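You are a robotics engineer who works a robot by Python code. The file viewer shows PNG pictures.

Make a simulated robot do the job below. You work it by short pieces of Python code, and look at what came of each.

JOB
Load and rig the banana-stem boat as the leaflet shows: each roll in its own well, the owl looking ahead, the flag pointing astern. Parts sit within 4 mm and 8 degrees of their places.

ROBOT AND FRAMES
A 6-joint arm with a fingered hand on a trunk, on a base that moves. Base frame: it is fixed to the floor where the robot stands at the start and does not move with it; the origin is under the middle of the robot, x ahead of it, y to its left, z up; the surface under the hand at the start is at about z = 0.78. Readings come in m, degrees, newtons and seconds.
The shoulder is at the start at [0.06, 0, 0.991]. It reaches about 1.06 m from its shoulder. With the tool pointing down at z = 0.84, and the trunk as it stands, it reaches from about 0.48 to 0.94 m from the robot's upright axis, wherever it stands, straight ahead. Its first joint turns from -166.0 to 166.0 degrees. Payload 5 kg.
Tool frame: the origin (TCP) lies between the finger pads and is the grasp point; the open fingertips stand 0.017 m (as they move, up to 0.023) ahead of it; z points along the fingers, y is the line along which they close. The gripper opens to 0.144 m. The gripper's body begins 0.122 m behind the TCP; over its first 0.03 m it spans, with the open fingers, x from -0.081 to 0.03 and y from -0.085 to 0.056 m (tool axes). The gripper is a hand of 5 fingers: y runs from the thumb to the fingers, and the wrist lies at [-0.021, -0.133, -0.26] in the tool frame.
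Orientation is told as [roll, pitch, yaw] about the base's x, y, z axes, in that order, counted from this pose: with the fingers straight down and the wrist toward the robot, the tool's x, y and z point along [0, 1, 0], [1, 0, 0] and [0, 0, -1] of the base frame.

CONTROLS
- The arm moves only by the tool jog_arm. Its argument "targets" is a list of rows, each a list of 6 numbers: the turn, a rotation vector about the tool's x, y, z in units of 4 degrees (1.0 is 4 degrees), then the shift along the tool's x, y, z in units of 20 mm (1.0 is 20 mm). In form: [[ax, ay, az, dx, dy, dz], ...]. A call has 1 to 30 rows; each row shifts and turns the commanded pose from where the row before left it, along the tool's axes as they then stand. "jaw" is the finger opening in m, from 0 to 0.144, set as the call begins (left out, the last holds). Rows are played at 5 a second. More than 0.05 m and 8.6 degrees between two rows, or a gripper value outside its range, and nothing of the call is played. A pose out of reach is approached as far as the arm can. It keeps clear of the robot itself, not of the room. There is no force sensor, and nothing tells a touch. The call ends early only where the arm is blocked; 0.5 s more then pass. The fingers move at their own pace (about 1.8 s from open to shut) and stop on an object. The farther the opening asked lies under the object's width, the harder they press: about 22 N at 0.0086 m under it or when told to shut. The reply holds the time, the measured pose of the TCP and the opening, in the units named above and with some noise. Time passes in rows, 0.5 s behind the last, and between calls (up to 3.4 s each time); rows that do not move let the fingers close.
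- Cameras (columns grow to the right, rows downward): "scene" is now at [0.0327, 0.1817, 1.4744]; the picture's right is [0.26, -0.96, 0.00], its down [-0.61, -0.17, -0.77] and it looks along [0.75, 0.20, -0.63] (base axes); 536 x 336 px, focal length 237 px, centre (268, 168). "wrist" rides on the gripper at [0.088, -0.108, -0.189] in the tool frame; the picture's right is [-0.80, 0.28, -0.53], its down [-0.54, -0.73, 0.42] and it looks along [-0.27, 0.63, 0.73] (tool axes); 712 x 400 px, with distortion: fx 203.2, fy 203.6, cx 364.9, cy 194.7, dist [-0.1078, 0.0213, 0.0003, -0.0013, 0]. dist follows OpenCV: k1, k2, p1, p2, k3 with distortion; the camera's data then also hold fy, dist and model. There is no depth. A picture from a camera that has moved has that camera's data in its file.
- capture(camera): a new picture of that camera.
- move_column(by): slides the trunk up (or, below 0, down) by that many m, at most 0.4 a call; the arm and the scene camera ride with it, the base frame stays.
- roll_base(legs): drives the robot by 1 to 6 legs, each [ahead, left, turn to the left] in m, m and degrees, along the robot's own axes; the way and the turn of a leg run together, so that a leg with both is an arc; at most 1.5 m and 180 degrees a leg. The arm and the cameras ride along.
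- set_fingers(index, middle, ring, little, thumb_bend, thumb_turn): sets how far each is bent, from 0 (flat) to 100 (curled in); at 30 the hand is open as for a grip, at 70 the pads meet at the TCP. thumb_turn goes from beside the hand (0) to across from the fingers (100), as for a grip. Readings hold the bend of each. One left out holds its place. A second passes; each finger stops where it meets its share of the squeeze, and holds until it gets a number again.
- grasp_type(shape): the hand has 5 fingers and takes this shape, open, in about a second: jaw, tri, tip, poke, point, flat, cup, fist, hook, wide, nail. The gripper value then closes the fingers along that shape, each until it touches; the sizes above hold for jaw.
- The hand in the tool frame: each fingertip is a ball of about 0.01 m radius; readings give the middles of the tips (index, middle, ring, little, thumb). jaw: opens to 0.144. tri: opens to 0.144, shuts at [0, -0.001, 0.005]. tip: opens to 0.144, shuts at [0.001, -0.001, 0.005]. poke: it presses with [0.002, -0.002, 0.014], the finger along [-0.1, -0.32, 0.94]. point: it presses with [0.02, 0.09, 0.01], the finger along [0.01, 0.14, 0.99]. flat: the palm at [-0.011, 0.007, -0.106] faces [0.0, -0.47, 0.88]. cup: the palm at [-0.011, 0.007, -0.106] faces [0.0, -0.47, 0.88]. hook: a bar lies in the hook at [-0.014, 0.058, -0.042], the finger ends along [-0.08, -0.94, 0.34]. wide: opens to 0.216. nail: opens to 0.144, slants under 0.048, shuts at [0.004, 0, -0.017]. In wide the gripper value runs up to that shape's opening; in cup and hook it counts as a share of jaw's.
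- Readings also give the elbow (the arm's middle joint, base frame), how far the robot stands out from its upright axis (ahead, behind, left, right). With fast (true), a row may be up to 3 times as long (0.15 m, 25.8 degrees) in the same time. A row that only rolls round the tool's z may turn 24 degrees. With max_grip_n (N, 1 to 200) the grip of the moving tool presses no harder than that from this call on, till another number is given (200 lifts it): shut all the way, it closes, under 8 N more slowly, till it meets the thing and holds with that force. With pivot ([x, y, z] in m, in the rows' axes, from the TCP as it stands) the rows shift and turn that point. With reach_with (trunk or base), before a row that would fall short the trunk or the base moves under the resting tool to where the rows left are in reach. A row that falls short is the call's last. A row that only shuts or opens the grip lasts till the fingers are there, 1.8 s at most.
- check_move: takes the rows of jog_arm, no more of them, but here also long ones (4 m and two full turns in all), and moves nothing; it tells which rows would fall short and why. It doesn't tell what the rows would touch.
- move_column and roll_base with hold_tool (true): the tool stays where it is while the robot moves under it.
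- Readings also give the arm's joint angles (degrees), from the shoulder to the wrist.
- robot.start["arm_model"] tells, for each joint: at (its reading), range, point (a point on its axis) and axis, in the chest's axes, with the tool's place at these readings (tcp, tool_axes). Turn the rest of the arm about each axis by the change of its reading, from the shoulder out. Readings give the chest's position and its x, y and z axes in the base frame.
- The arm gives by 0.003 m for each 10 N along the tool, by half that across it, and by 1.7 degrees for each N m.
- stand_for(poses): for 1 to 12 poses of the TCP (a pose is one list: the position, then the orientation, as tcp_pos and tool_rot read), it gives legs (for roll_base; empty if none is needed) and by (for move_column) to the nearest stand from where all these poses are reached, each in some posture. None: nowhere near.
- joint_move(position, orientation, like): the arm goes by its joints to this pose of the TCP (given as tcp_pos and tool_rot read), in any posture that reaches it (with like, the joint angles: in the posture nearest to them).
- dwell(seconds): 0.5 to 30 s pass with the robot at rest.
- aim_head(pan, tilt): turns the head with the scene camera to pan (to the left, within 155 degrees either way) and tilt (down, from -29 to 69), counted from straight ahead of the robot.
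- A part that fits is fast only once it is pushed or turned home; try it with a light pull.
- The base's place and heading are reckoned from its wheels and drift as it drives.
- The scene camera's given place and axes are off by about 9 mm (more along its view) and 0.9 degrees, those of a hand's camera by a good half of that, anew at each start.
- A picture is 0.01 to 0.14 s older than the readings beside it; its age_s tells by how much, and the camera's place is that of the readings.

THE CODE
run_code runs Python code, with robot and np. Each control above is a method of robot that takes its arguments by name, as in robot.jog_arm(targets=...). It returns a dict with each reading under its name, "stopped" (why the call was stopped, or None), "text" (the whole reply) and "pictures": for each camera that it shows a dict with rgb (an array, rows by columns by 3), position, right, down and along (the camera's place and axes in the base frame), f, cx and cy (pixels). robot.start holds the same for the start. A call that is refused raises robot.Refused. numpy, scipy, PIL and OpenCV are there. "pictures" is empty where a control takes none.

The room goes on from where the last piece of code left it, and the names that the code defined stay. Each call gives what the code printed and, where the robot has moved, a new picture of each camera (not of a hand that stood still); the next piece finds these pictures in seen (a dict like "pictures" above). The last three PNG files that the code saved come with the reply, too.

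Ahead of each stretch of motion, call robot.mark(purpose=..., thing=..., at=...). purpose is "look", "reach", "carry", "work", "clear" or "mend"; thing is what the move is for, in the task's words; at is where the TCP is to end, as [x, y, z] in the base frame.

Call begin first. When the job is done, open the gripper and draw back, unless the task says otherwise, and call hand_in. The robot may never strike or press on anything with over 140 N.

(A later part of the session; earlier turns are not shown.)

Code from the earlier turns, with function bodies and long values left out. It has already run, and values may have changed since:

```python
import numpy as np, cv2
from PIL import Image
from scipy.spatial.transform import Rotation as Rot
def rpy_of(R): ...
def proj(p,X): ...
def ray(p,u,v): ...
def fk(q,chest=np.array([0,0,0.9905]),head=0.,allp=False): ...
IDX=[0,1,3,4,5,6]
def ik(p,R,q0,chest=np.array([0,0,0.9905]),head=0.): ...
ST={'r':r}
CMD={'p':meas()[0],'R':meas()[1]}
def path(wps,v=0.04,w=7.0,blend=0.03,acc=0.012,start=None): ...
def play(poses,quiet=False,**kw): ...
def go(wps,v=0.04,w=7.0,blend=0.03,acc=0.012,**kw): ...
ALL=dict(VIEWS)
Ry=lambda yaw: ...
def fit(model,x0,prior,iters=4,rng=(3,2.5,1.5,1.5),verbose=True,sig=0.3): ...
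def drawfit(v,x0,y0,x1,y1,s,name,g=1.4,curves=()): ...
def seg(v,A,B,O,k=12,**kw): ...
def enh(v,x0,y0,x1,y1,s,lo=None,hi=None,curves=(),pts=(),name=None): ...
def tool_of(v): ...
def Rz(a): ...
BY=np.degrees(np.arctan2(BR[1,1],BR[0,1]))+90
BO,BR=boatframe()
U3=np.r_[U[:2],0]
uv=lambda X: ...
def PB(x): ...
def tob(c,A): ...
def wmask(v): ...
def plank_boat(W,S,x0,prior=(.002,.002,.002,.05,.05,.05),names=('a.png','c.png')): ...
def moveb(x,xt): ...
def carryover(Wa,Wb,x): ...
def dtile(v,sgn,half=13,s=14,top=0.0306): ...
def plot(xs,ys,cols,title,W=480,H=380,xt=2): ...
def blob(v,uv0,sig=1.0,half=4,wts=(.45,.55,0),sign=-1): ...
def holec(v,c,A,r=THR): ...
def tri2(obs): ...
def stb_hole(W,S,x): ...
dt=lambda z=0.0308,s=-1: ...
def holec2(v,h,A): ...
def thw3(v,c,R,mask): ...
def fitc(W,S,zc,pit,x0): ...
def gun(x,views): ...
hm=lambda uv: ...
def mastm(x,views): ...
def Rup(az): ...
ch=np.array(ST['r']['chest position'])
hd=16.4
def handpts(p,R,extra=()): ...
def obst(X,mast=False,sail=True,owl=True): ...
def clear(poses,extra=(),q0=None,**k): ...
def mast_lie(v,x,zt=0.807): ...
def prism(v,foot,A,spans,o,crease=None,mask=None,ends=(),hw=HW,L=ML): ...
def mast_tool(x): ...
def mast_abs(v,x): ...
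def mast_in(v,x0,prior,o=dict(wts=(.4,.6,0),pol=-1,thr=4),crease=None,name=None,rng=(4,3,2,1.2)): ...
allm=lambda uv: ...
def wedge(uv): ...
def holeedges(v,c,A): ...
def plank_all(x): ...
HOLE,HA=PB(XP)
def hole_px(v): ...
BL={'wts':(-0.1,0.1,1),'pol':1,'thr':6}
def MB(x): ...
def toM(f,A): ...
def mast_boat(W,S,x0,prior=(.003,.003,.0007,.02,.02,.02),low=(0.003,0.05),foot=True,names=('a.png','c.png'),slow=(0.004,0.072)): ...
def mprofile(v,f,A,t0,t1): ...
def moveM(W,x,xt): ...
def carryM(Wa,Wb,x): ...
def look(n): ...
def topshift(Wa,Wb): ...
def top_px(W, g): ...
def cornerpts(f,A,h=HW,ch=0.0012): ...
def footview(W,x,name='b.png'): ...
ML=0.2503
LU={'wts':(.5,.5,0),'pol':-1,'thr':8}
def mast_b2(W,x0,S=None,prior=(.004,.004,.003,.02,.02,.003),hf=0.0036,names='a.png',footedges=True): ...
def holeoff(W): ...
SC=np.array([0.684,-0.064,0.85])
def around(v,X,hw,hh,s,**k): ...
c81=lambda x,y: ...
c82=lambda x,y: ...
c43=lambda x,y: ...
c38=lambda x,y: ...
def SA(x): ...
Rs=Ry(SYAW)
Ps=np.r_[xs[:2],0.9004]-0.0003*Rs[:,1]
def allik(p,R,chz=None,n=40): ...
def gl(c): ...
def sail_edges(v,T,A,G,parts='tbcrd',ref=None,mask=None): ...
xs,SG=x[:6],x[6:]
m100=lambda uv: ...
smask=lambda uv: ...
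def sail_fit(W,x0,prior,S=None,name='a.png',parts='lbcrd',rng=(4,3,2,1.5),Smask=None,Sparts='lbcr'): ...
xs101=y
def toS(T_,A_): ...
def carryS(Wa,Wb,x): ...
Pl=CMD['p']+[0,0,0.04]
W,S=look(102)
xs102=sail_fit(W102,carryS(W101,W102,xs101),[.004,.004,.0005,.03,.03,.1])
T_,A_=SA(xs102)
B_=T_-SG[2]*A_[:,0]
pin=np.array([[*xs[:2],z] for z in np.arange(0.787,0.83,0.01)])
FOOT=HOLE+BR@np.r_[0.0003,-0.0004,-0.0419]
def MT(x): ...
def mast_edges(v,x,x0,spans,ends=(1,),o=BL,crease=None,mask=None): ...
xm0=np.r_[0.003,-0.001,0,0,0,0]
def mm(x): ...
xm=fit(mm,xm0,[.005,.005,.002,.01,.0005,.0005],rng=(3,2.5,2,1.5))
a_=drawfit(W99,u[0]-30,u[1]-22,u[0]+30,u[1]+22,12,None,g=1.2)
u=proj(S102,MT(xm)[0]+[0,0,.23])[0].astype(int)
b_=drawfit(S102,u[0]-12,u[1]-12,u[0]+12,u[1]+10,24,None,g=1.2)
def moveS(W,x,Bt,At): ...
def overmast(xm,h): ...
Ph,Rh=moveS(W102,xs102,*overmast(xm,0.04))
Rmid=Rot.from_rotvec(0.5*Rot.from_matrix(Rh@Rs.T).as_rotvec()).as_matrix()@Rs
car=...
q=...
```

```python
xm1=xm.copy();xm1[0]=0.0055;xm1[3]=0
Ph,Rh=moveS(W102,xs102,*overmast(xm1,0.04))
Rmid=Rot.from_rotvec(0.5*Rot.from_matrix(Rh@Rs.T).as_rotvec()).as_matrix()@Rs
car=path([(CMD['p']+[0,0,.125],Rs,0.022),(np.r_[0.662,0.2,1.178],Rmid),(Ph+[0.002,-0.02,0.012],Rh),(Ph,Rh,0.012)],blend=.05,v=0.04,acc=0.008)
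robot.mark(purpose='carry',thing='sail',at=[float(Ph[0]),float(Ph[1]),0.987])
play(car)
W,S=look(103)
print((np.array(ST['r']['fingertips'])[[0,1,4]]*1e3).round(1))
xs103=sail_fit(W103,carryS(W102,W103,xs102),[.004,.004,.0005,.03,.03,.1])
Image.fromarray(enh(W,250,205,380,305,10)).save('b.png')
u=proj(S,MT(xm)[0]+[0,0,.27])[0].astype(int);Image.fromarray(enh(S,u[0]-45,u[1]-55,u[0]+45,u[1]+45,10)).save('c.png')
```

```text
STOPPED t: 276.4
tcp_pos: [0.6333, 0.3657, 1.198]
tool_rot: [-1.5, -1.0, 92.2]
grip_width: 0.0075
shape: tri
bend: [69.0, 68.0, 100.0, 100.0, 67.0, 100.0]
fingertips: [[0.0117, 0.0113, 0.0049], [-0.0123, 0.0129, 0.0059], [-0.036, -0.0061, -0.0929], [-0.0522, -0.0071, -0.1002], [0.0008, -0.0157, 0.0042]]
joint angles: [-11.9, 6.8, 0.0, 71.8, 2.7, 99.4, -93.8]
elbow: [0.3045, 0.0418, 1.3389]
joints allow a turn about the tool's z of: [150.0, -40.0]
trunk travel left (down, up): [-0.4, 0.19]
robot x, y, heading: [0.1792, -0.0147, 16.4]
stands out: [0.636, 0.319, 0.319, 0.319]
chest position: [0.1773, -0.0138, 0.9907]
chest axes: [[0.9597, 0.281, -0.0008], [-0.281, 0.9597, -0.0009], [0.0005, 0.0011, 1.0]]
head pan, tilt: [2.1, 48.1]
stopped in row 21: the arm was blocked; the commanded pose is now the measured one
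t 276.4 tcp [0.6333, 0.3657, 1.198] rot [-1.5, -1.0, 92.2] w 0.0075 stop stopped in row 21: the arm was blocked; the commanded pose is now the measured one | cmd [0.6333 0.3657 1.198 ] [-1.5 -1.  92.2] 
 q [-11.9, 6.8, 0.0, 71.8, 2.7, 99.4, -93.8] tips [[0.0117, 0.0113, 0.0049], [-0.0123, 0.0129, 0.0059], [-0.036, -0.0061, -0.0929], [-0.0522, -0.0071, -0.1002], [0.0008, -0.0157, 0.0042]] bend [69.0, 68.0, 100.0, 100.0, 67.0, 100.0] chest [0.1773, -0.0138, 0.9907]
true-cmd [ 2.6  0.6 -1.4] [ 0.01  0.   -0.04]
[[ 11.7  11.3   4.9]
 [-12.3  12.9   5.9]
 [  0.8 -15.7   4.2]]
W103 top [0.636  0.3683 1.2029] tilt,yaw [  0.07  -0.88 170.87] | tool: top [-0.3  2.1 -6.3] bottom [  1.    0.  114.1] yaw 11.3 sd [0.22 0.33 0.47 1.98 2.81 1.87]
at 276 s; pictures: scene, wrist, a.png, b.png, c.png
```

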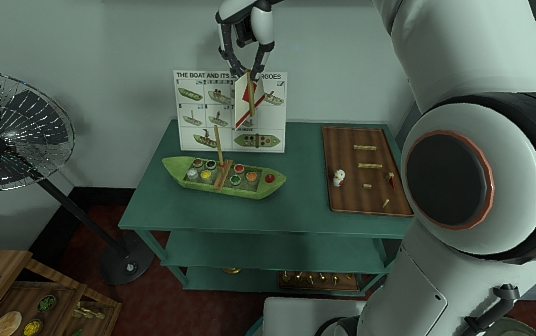

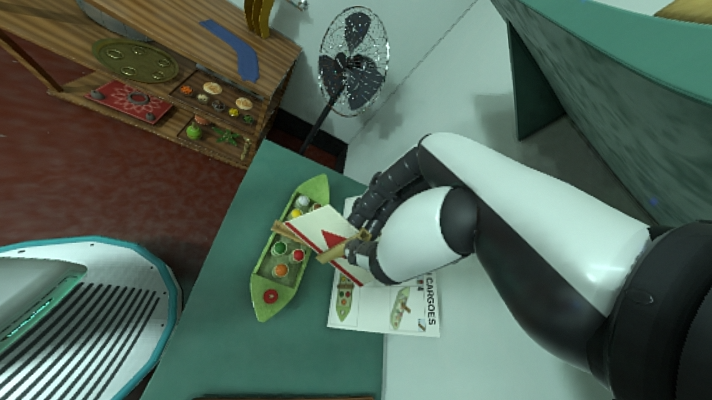

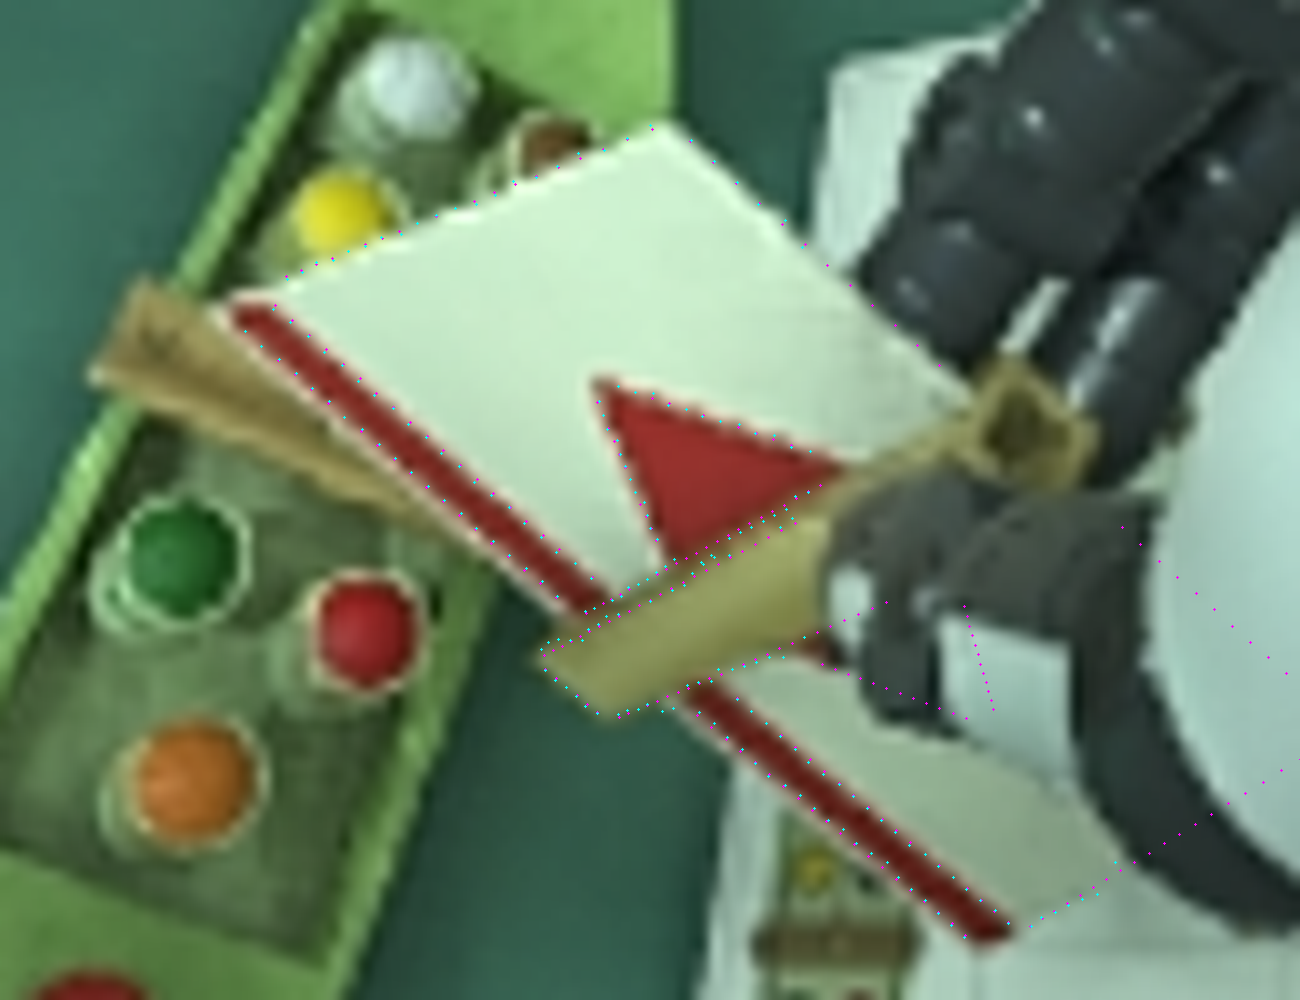

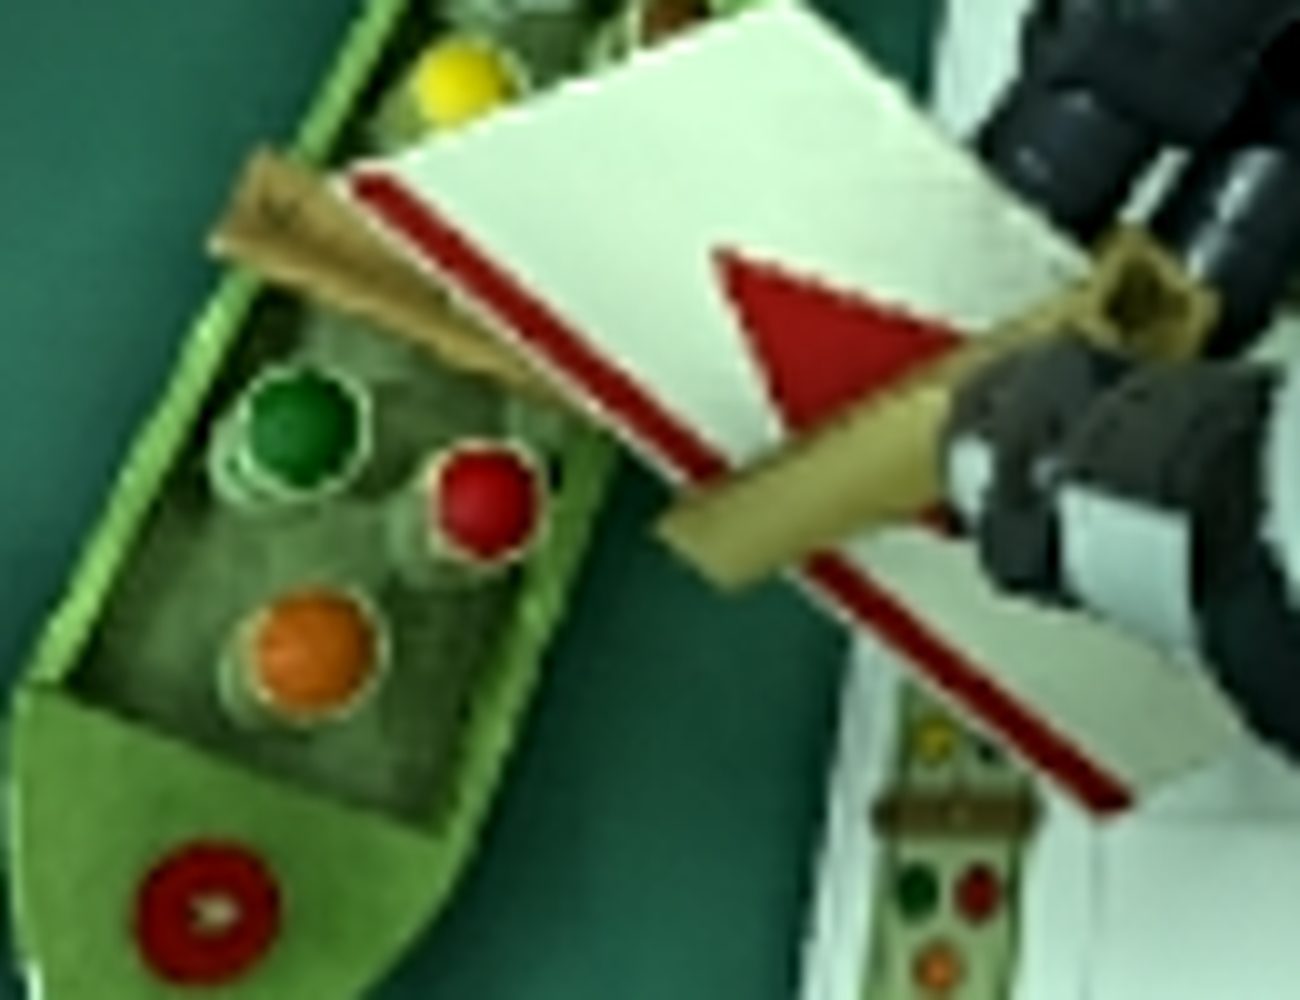

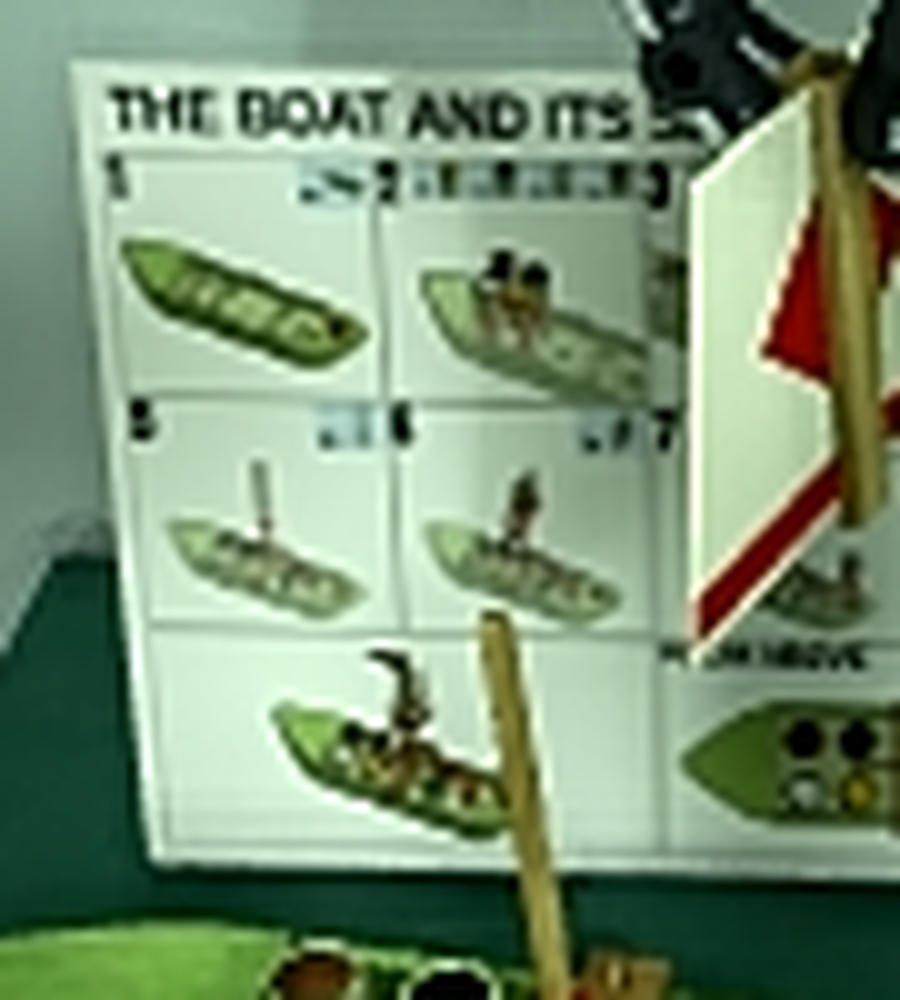

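```python
Image.fromarray(np.clip(W103['rgbf']*1.3,0,255).astype(np.uint8)).resize((1424,800),Image.LANCZOS).save('a.png')
Image.fromarray(np.clip(W99['rgbf'][:260,:300]*2,0,255).astype(np.uint8)).resize((1200,1040),Image.LANCZOS).save('b.png')
Image.fromarray(np.clip(ALL['S0']['rgbf']*1.4,0,255).astype(np.uint8)).resize((1340,840),Image.LANCZOS).save('c.png')
for i in (18,19,20,21): 
    q,e=ik(*car[i],np.array(ST['r']['joint angles']),ch,hd);J=fk(q,ch,hd,True)[2];print(i+1,car[i][0].round(3),[np.r_[uv(j),j[2]].round(3).tolist() for j in J[3:]])
J=fk(np.array(ST['r']['joint angles']),ch,hd,True)[2];print([np.r_[uv(j),j[2]].round(3).tolist() for j in J[3:]])
```

```text
19 [0.634 0.363 1.193] [[0.302, -0.048, 1.338], [0.421, -0.025, 1.4], [0.691, 0.026, 1.451], [0.703, 0.068, 1.396]]
20 [0.628 0.397 1.197] [[0.328, -0.037, 1.33], [0.445, -0.008, 1.396], [0.71, 0.058, 1.454], [0.718, 0.101, 1.399]]
21 [0.624 0.423 1.199] [[0.351, -0.026, 1.321], [0.464, 0.008, 1.391], [0.724, 0.085, 1.456], [0.729, 0.128, 1.402]]
22 [0.621 0.441 1.201] [[0.368, -0.016, 1.313], [0.479, 0.02, 1.385], [0.735, 0.104, 1.458], [0.737, 0.148, 1.403]]
[[0.304, -0.047, 1.337], [0.423, -0.022, 1.402], [0.691, 0.032, 1.457], [0.703, 0.074, 1.402]]
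at 276 s; pictures: a.png, b.png, c.png
```

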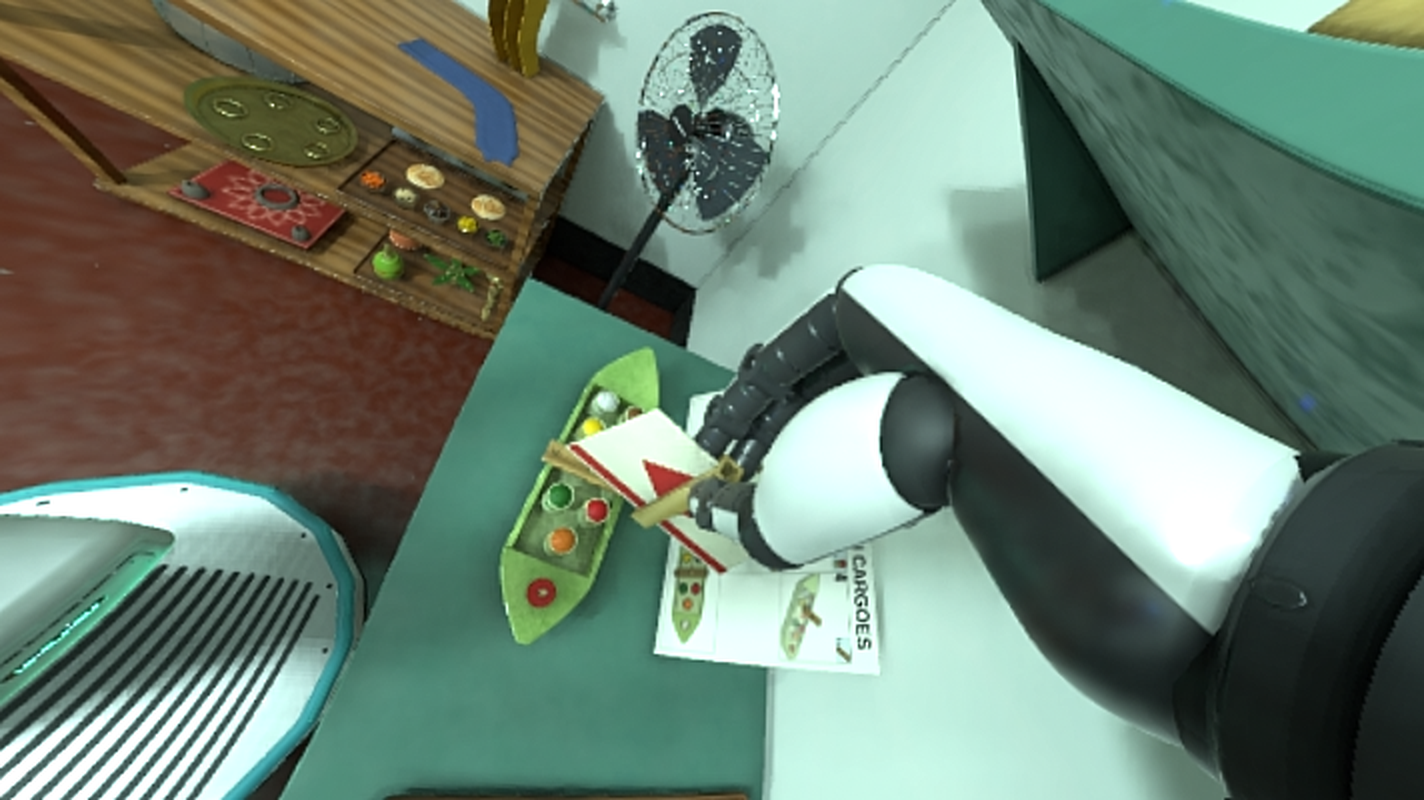

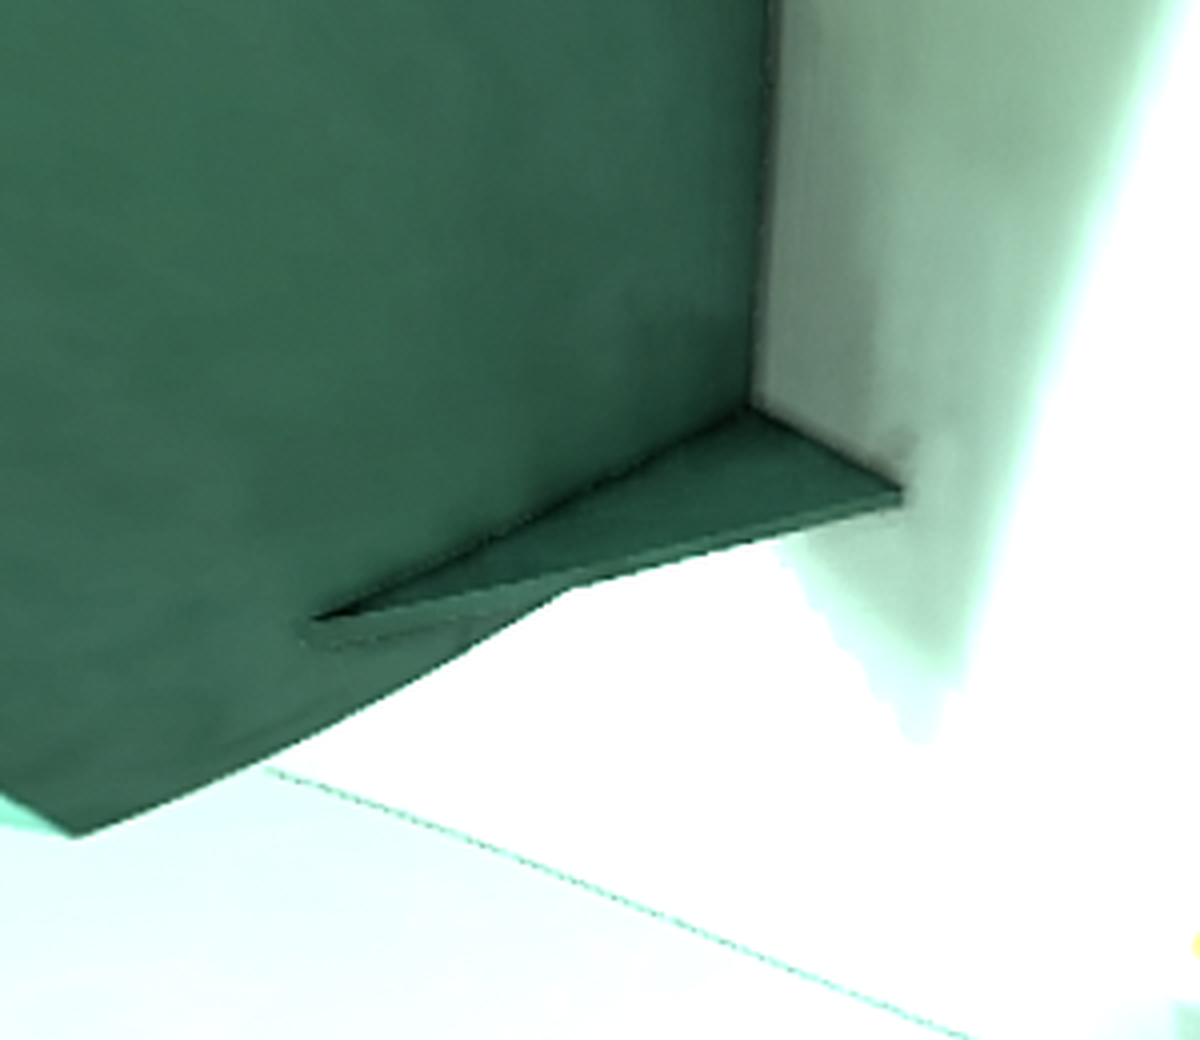

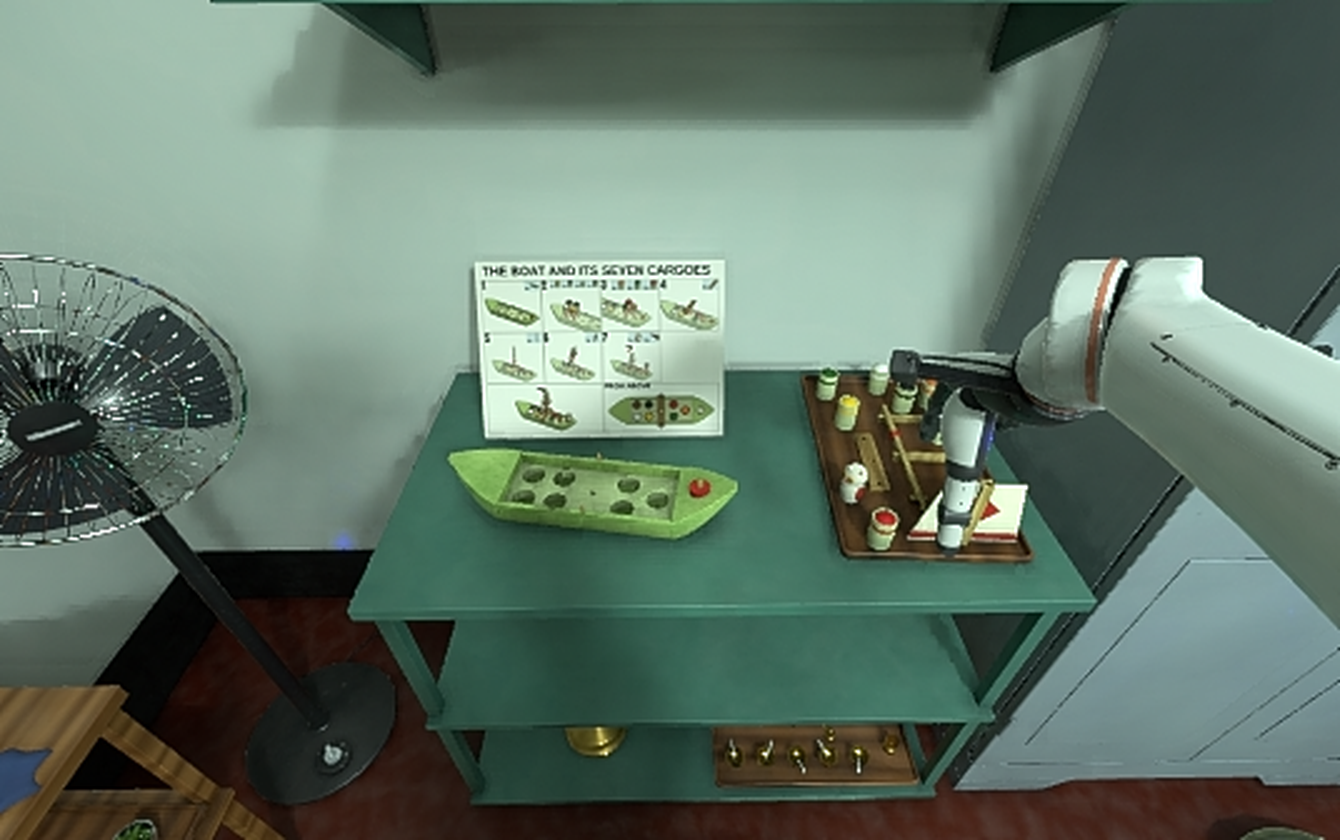

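```python
uvz=lambda X:np.r_[uv(X),X[2]].round(3)
S0_=ALL['S0']
X,r=tri2([(W99,np.array([78/4,836/4]),1),(S0_,np.array([212/2.5,2/2.5]),1)]);print('front left corner',uvz(X),r);SHZ=X[2]
X,r=tri2([(W99,np.array([903/4,492/4]),1),(S0_,np.array([436/2.5,73/2.5]),1),(W103,np.array([1038/2,281/2]),1)]);print('bracket low',uvz(X),r)
X,r=tri2([(W99,np.array([750/4,405/4]),1),(W103,np.array([1133/2,230/2]),1)]);print('bracket wall top',uvz(X),r)
X,r=tri2([(W99,np.array([315/4,620/4]),1),(W103,np.array([1014/2,40/2]),1),(S0_,np.array([325/2.5,4/2.5]),1)]);print('bracket tip',uvz(X),r)
for px in ((1424,240),(1250,130),(1100,42)):
    d=ray(W103,px[0]/2,px[1]/2);t=(SHZ-W103['position'][2])/d[2];print(uvz(W103['position']+t*d))
for px in ((1424,48),(1300,32),(1180,2)):
    d=ray(W103,px[0]/2,px[1]/2);t=(0.79-W103['position']@U3)/(d@U3);print('top edge if u=.79',uvz(W103['position']+t*d))
print(uvz(W103['position']))
```

```text
front left corner [0.744 0.571 1.423] [array([0.46, 0.39]), array([ 0.16, -0.28])]
bracket low [1.102 0.503 1.311] [array([-0.09, -0.79]), array([-0.36, -0.11]), array([-0.75,  0.08])]
bracket wall top [1.1   0.498 1.422] [array([ 0.38, -0.85]), array([-0.75, -0.87])]
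bracket tip [0.827 0.506 1.419] [array([-0.38,  2.41]), array([-0.99,  2.54]), array([ 0.42, -2.16])]
[0.751 0.168 1.423]
[0.74  0.21  1.423]
[0.741 0.296 1.423]
top edge if u=.79 [0.79  0.25  1.461]
top edge if u=.79 [0.79  0.286 1.461]
top edge if u=.79 [0.79 0.35 1.46]
[0.602 0.086 1.38 ]
at 276 s; pictures: none, as the robot has not moved
```

```python
_ob=obst
def obst(X,mast=False,sail=True,owl=True):
    d=_ob(X,mast,sail,owl);u=X@U3;z=X[:,2]
    d['shelf']=round(float(np.linalg.norm(np.c_[np.maximum(0,0.74-u),np.maximum(0,1.42-z)],axis=1).min()),3);return d
S=S103;u=proj(S,np.r_[xs[:2],0.805])[0].astype(int)
pin=np.array([[0.6847,-0.064,z] for z in np.arange(0.787,0.84,0.01)])
Image.fromarray(np.hstack([enh(S,u[0]-12,u[1]-14,u[0]+12,u[1]+10,27),enh(S,u[0]-12,u[1]-14,u[0]+12,u[1]+10,27,curves=[pin])])).save('a.png')
def Rlean(yaw,th): return Ry(yaw)@Rot.from_euler('y',-th,degrees=True).as_matrix()
Rt_=Rlean(BY,30);print(Rt_.round(2),(Rt_@[-0.021,-0.133,-0.26])@BR)
for th in (20,30,40):
    print('lean',th)
    for z in (1.19,1.155,0.985):
        sols=allik(np.r_[0.619,0.472,z],Rlean(BY,th),None,10);sols=[s for s in sols if s[5]>0]
        clear([(np.r_[0.619,0.472,z],Rlean(BY,th))],q0=sols[0],sail=False)
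    sols=allik(Ps,Rlean(5,th),None,12);print([s[IDX].round(0).tolist() for s in sols])
```

```text
[[-0.86 -0.13  0.5 ]
 [-0.11  0.99  0.06]
 [-0.5   0.   -0.87]] [ 0.133  -0.1118  0.2357]
lean 20
0 [0.73 0.27] 1.19 [-28.   5.  77.   0.  74. -84.]  | hand shelf 0.080 | wrist shelf 0.021 | part - 0.000
0 [0.73 0.27] 1.155 [-28.   3.  83.   3.  68. -84.]  | hand shelf 0.115 | wrist shelf 0.040 | part - 0.000
0 [0.73 0.27] 0.985 [-28.   5. 105.  21.  43. -91.]  | hand boat 0.128 | wrist shelf 0.149 | part - 0.000
[[19.0, -15.0, 138.0, 152.0, -23.0, -160.0], [19.0, -15.0, 138.0, -40.0, 24.0, 9.0]]
lean 30
0 [0.73 0.27] 1.19 [-31.  -2.  86.  -1.  60. -81.]  | hand shelf 0.076 | wrist shelf 0.057 | part - 0.000
0 [0.73 0.27] 1.155 [-31.  -2.  92.   1.  55. -81.]  | hand shelf 0.111 | wrist shelf 0.073 | part - 0.000
0 [0.73 0.27] 0.985 [-31.   0. 113.  21.  29. -89.]  | hand boat 0.128 | wrist shelf 0.185 | part - 0.000
[[11.0, -14.0, 139.0, -70.0, 32.0, 33.0], [11.0, -14.0, 139.0, 126.0, -32.0, -131.0]]
lean 40
0 [0.73 0.27] 1.19 [-35.  -7.  95.  -5.  47. -75.]  | hand shelf 0.081 | wrist shelf 0.092 | part - 0.000
0 [0.73 0.27] 1.155 [-35.  -7. 100.  -3.  41. -75.]  | hand shelf 0.115 | wrist shelf 0.109 | part - 0.000
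0 [0.73 0.27] 0.985 [-35.  -3. 120.  18.  14. -83.]  | hand boat 0.124 | wrist shelf 0.227 | part - 0.000
[[4.0, -11.0, 141.0, -88.0, 43.0, 43.0], [4.0, -11.0, 141.0, 114.0, -43.0, -115.0]]
at 276 s; pictures: a.png
```

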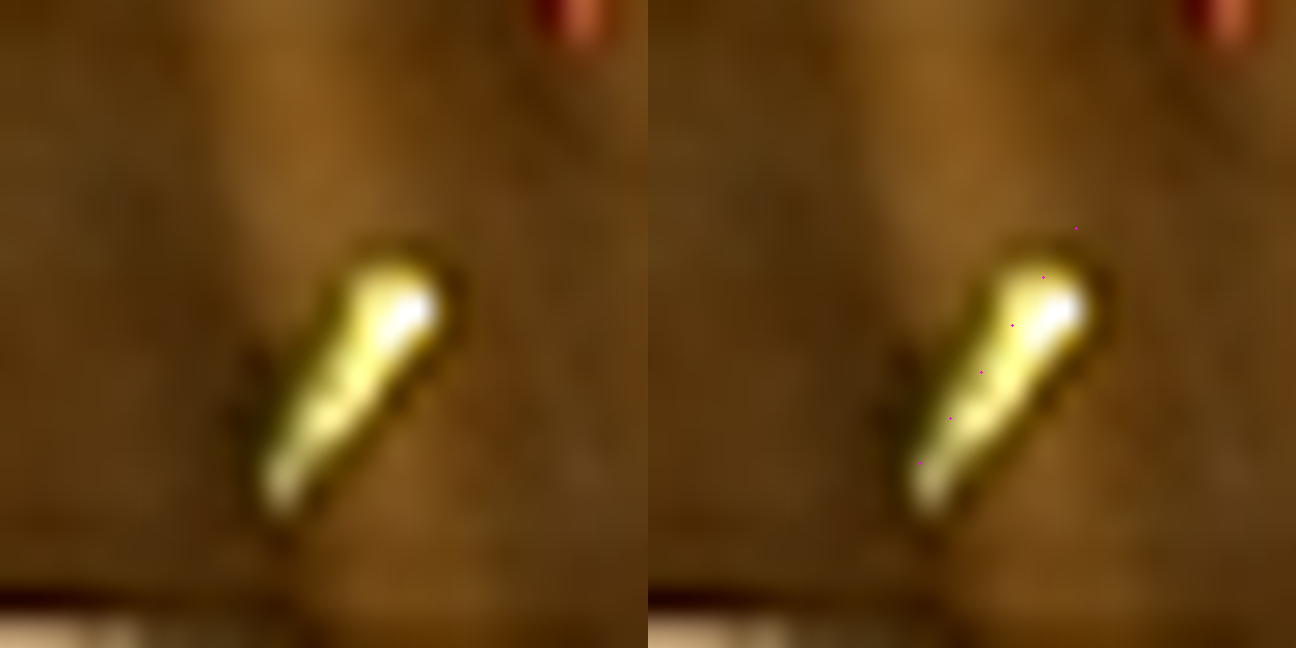

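```python
PIN=np.r_[0.6847,-0.0641,0.822];APIN=SA(np.r_[0,0,0,0,0,xs[5]])[1]
# the commanded pose was reset to the measured one: use the true pose as the base
T_,A_=SA(xs103);B_=T_-SG[2]*A_[:,0];p_,R_=tool_of(W103);bt=R_.T@(B_-p_);At=R_.T@A_
Rq=APIN@At.T;Pq=PIN+[0,0,0.035]-Rq@bt;print(Pq,rpy_of(Rq))
Rmid=Rot.from_rotvec(0.5*Rot.from_matrix(Rq@CMD['R'].T).as_rotvec()).as_matrix()@CMD['R']
back=path([(np.r_[0.655,0.15,1.09],Rmid),(Pq+[0,0.005,0.035],Rq),(Pq,Rq,0.012)],blend=.05,v=0.04,acc=0.008)
ex=[bt,bt+At@[0.007,0.078,0],bt+At@[0.007,-0.078,0]]
clear(back,ex,sail=False,mast=True)
q=np.array(ST['r']['joint angles'],float)
for p,R in back: q,e=ik(p,R,q,ch,hd)
for th in range(0,31,5):
    q,e=ik(Ps,Rlean(13.6+11*(1-th/30),th),q,ch,hd);print(th,q[IDX].round(0),round(e,5))
```

```text
[ 0.6828 -0.0647  0.9711] [-0.6135 -0.9672 24.8686]
0 [0.71 0.16] 1.195 [-11.   6.  73.   3.  99. -94.]  | hand shelf 0.092 | wrist shelf -0.016 | part mast 0.125
1 [0.71 0.15] 1.189 [-10.   4.  76.   4.  97. -93.]  | hand shelf 0.098 | wrist shelf -0.008 | part mast 0.133
2 [0.7  0.13] 1.18 [ -8.   2.  81.   5.  94. -92.]  | hand shelf 0.107 | wrist shelf 0.004 | part mast 0.142
3 [0.7  0.11] 1.167 [ -5.  -2.  86.   6.  91. -91.]  | hand shelf 0.120 | wrist shelf 0.021 | part mast 0.158
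4 [0.69 0.07] 1.151 [ -2.  -5.  92.   7.  87. -89.]  | hand shelf 0.137 | wrist shelf 0.041 | part mast 0.180
5 [0.69 0.04] 1.133 [  3.  -8.  98.   9.  84. -88.]  | hand shelf 0.154 | wrist shelf 0.063 | part boat 0.182
6 [0.68 0.01] 1.116 [  7. -11. 103.  10.  81. -87.]  | hand shelf 0.172 | wrist shelf 0.085 | part owl 0.162
7 [ 0.67 -0.03] 1.098 [ 11. -13. 107.  11.  78. -87.]  | hand shelf 0.189 | wrist shelf 0.107 | part owl 0.136
8 [ 0.67 -0.06] 1.082 [ 16. -15. 111.  13.  75. -86.]  | hand shelf 0.205 | wrist shelf 0.128 | part owl 0.119
9 [ 0.66 -0.1 ] 1.068 [ 21. -16. 114.  14.  73. -85.]  | hand owl 0.201 | wrist shelf 0.148 | part owl 0.107
10 [ 0.66 -0.14] 1.053 [ 25. -16. 116.  15.  70. -85.]  | hand owl 0.188 | wrist shelf 0.167 | part owl 0.097
11 [ 0.65 -0.17] 1.039 [ 30. -16. 118.  16.  67. -84.]  | hand owl 0.177 | wrist shelf 0.186 | part owl 0.091
12 [ 0.64 -0.2 ] 1.026 [ 34. -15. 119.  17.  64. -83.]  | hand owl 0.174 | wrist cupb 0.170 | part owl 0.093
13 [ 0.64 -0.23] 1.016 [ 37. -15. 120.  18.  62. -82.]  | hand cupb 0.163 | wrist cupb 0.154 | part owl 0.086
14 [ 0.64 -0.25] 1.007 [ 38. -14. 120.  19.  60. -81.]  | hand cupb 0.150 | wrist cupb 0.143 | part owl 0.082
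15 [ 0.64 -0.25] 0.999 [ 39. -13. 121.  20.  59. -82.]  | hand cupb 0.144 | wrist cupb 0.138 | part owl 0.079
16 [ 0.64 -0.26] 0.988 [ 40. -13. 122.  21.  57. -83.]  | hand cupb 0.142 | wrist cupb 0.136 | part owl 0.077
17 [ 0.64 -0.26] 0.977 [ 40. -12. 123.  23.  56. -84.]  | hand cupb 0.140 | wrist cupb 0.134 | part table 0.073
18 [ 0.64 -0.26] 0.971 [ 40. -12. 124.  23.  55. -84.]  | hand cupb 0.139 | wrist cupb 0.134 | part table 0.067
0 [ 39.  -6. 129.  32.  46. -90.] 0.0
5 [ 36. -10. 132.  31.  39. -84.] 0.0
10 [ 33. -12. 134.  27.  31. -76.] 0.0
15 [ 29. -15. 137.  17.  24. -62.] 0.0
20 [ 24. -16. 139.  -3.  18. -39.] 0.0
25 [ 20. -17. 140. -34.  17.  -6.] 0.0
30 [ 15. -16. 142. -62.  22.  21.] 0.0
at 276 s; pictures: none, as the robot has not moved
```

```python
robot.mark(purpose='mend',thing='sail',at=(Pq-[0,0,0.07]).round(4).tolist())
play(back)
W,S=look(104)
print((np.array(ST['r']['fingertips'])[[0,1,4]]*1e3).round(1))
xs104=sail_fit(W104,carryS(W103,W104,xs103),[.004,.004,.0005,.03,.03,.1])
pin=np.array([PIN+[a,b,z] for z in (0,-0.035) for a,b in ((np.array([[1,1],[1,-1],[-1,-1],[-1,1]])*0.004)@Rz(xs[5])[:2,:2].T)])
Image.fromarray(np.hstack([enh(W,292,243,330,278,17),enh(W,292,243,330,278,17,curves=[pin])])).save('b.png')
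u=proj(S,PIN)[0].astype(int);Image.fromarray(np.hstack([enh(S,u[0]-16,u[1]-22,u[0]+20,u[1]+12,18),enh(S,u[0]-16,u[1]-22,u[0]+20,u[1]+12,18,curves=[pin])])).save('c.png')
```

```text
t 280.5 tcp [0.6848, -0.0667, 0.9732] rot [-1.0, -1.2, 24.8] w 0.0062 stop None | cmd [ 0.6828 -0.0647  0.9711] [-0.6 -1.  24.9] 
 q [39.8, -12.0, 0.0, 123.5, 23.5, 55.1, -84.6] tips [[0.0121, 0.0123, 0.0058], [-0.0123, 0.0129, 0.0059], [-0.036, -0.0061, -0.0929], [-0.0522, -0.0071, -0.1002], [0.0002, -0.0145, 0.0044]] bend [68.0, 68.0, 100.0, 100.0, 68.0, 100.0] chest [0.1767, -0.0139, 0.9905]
true-cmd [ 2.3 -2.2  1.1] [-0.31 -0.34  0.12]
[[ 12.1  12.3   5.8]
 [-12.3  12.9   5.9]
 [  0.2 -14.5   4.4]]
W104 top [ 0.6869 -0.0667  0.9784] tilt,yaw [ -1.41  -0.75 104.61] | tool: top [-0.7  1.8 -6.1] bottom [ -1.9  -0.4 114.2] yaw 10.4 sd [0.28 0.17 0.36 2.38 2.03 1.93]
at 281 s; pictures: scene, wrist, a.png, b.png, c.png
```

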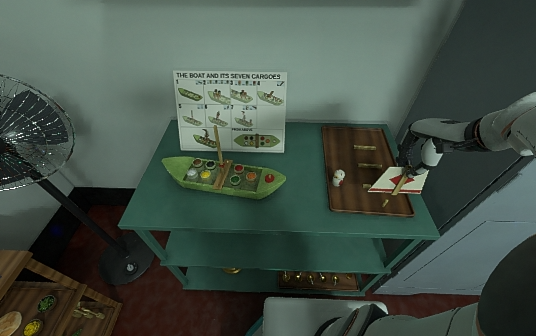

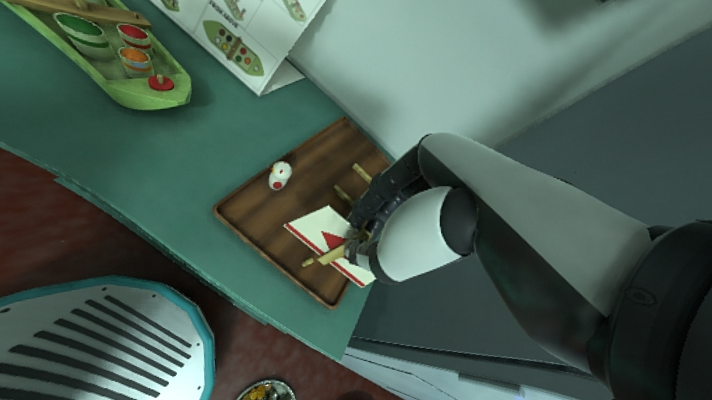

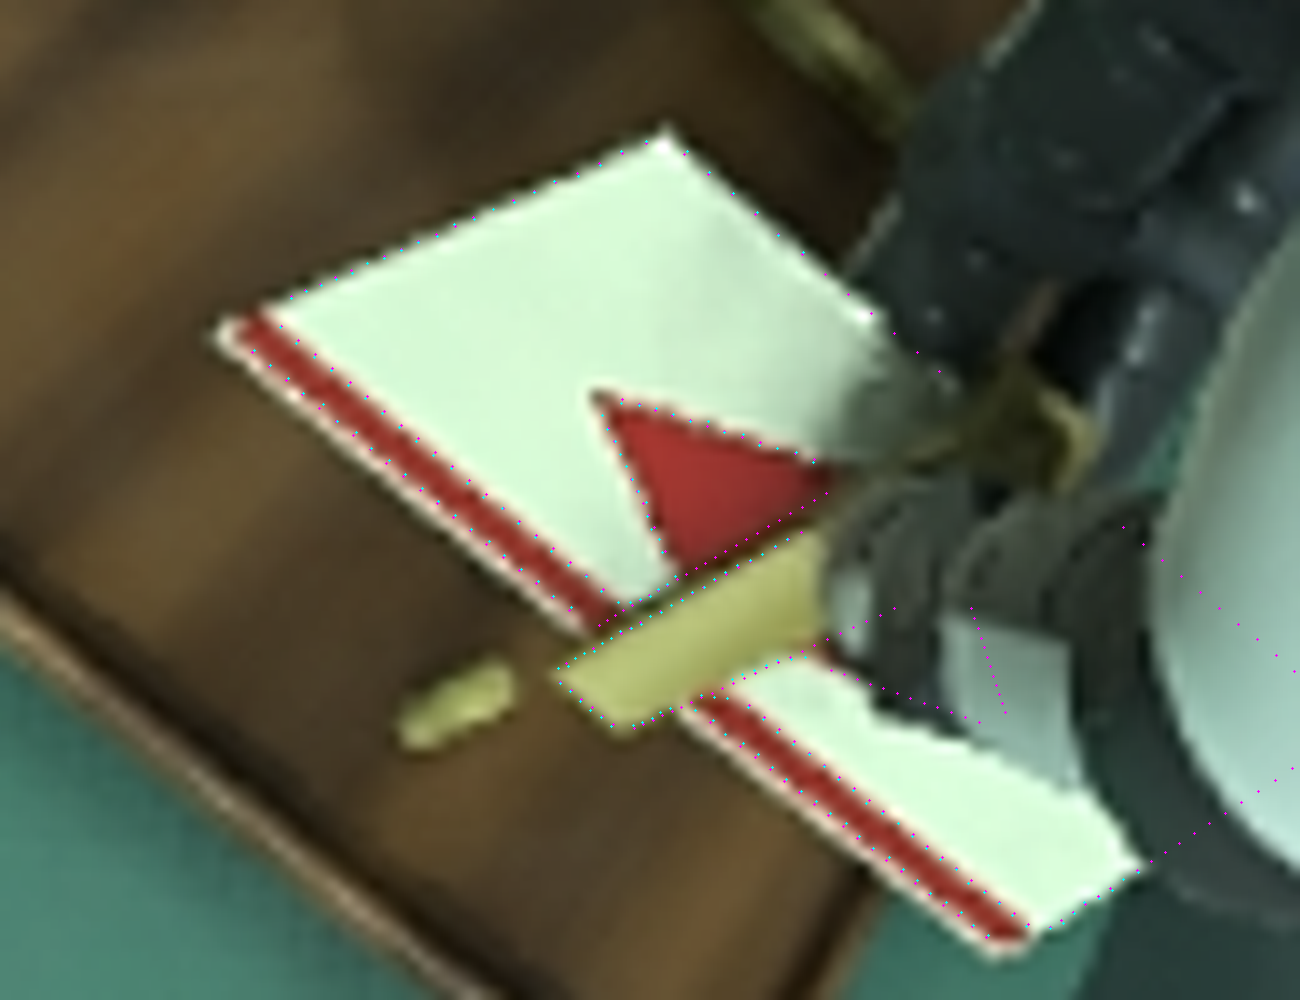

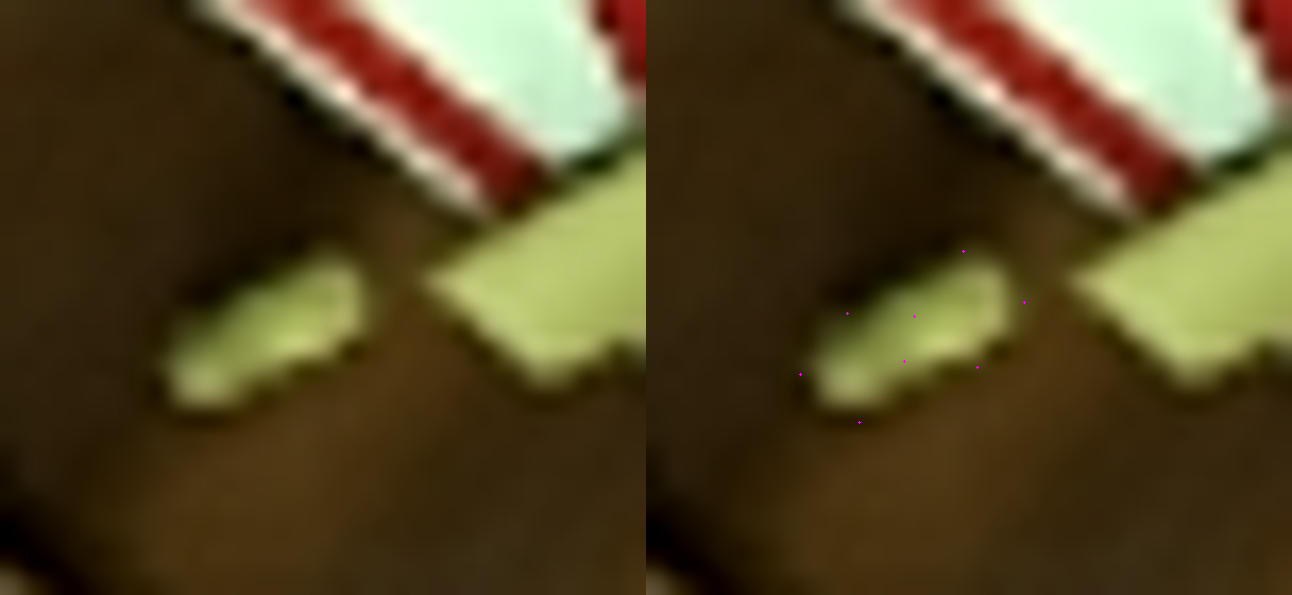

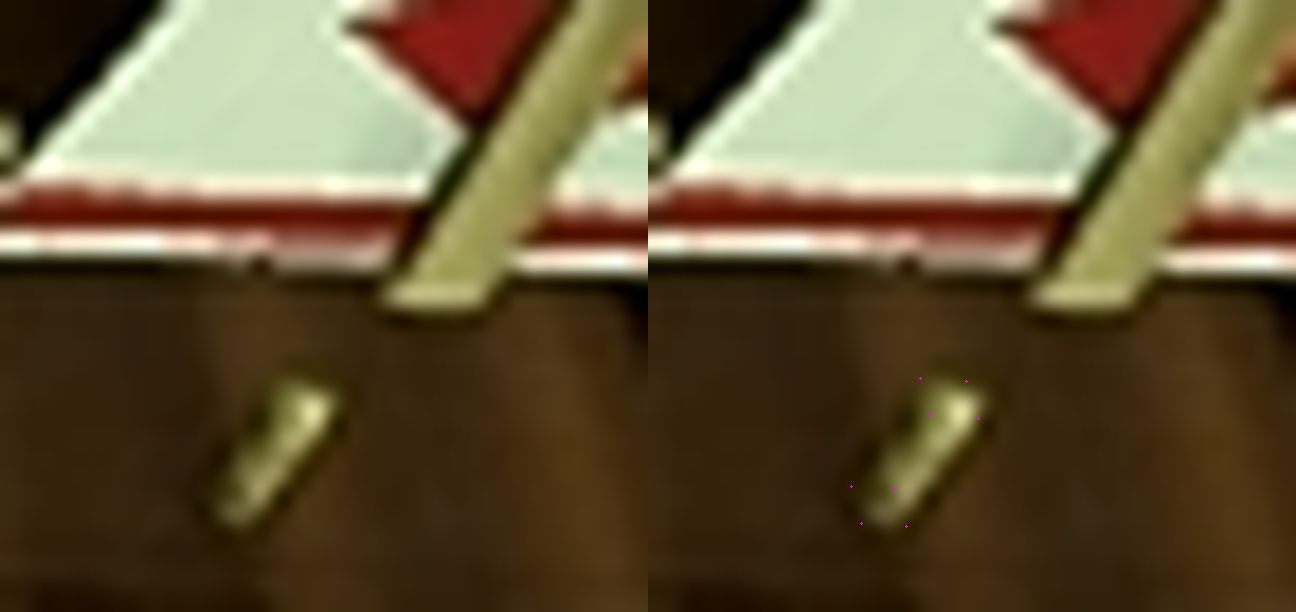

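```python
def pin_edges(v,y,top=True,zmax=0.032):
    c=np.r_[y[0],y[1],0.787];w=v['position']-c;w[2]=0;w/=np.linalg.norm(w);t=np.cross([0,0,1],w);r=y[2];out=[]
    for s in (1,-1): out.append(seg(v,c+s*r*t+[0,0,.003],c+s*r*t+[0,0,zmax],s*t,10,o=LU))
    an=np.radians(np.linspace(-45,45,5))
    for sg,z in ((1,0.787),(-1,y[3]))[:2 if top else 1]:
        O=sg*np.outer(np.cos(an),w)+np.outer(np.sin(an),t);out.append(dict(v=v,P=np.r_[y[:2],z]+r*O,T=np.cross([0,0,1],O),O=O,o=LU))
    return out
yp=fit(lambda y:pin_edges(W104,y),[*PIN[:2],0.004,0.822],[.003,.003,.001,.004],rng=(2,1.5,1.5));print((yp*1e3).round(2))
drawfit(W104,292,243,330,278,24,'a.png',g=1.3)
y2=fit(lambda y:pin_edges(S104,y)+pin_edges(S103,y),yp,[.003,.003,.001,.004],rng=(1.5,1.5,1.5));print((y2*1e3).round(2))
T_,A_=SA(xs104);print('bottom',((T_-SG[2]*A_[:,0])*1e3).round(2))
ys=fit(lambda y:sail_edges(S104,*SA(y),SG,'lbcr',ref=SA(xs104),mask=lambda uv:uv[:,1]>176),xs104,[.004,.004,.0005,.02,.02,.05],rng=(2,1.5,1.5));T_,A_=SA(ys);print('scene bottom',((T_-SG[2]*A_[:,0])*1e3).round(2),np.degrees(ys[3:]))
drawfit(S104,362,160,432,212,16,'b.png',g=1.2)
```

```text
fit [ 0.6848 -0.0638  0.0039  0.823 ] sd*1e3 [0.36 0.16 0.15 1.3 ] n 30 mad px 0.17
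[684.77 -63.78   3.85 823.  ]
fit [ 0.6832 -0.0657  0.0028  0.8236] sd*1e3 [0.52 0.25 0.15 0.96] n 60 mad px 0.08
[683.25 -65.69   2.77 823.58]
bottom [688.44 -69.66 858.07]
fit [ 0.6865 -0.069   0.9666 -0.0516 -0.1113  1.7928] sd*1e3 [ 1.88  0.79  2.72  8.6  18.23  7.88] n 181 mad px 0.19
scene bottom [699.83 -75.23 847.15] [ -2.9571  -6.3777 102.7183]
at 281 s; pictures: a.png, b.png
```

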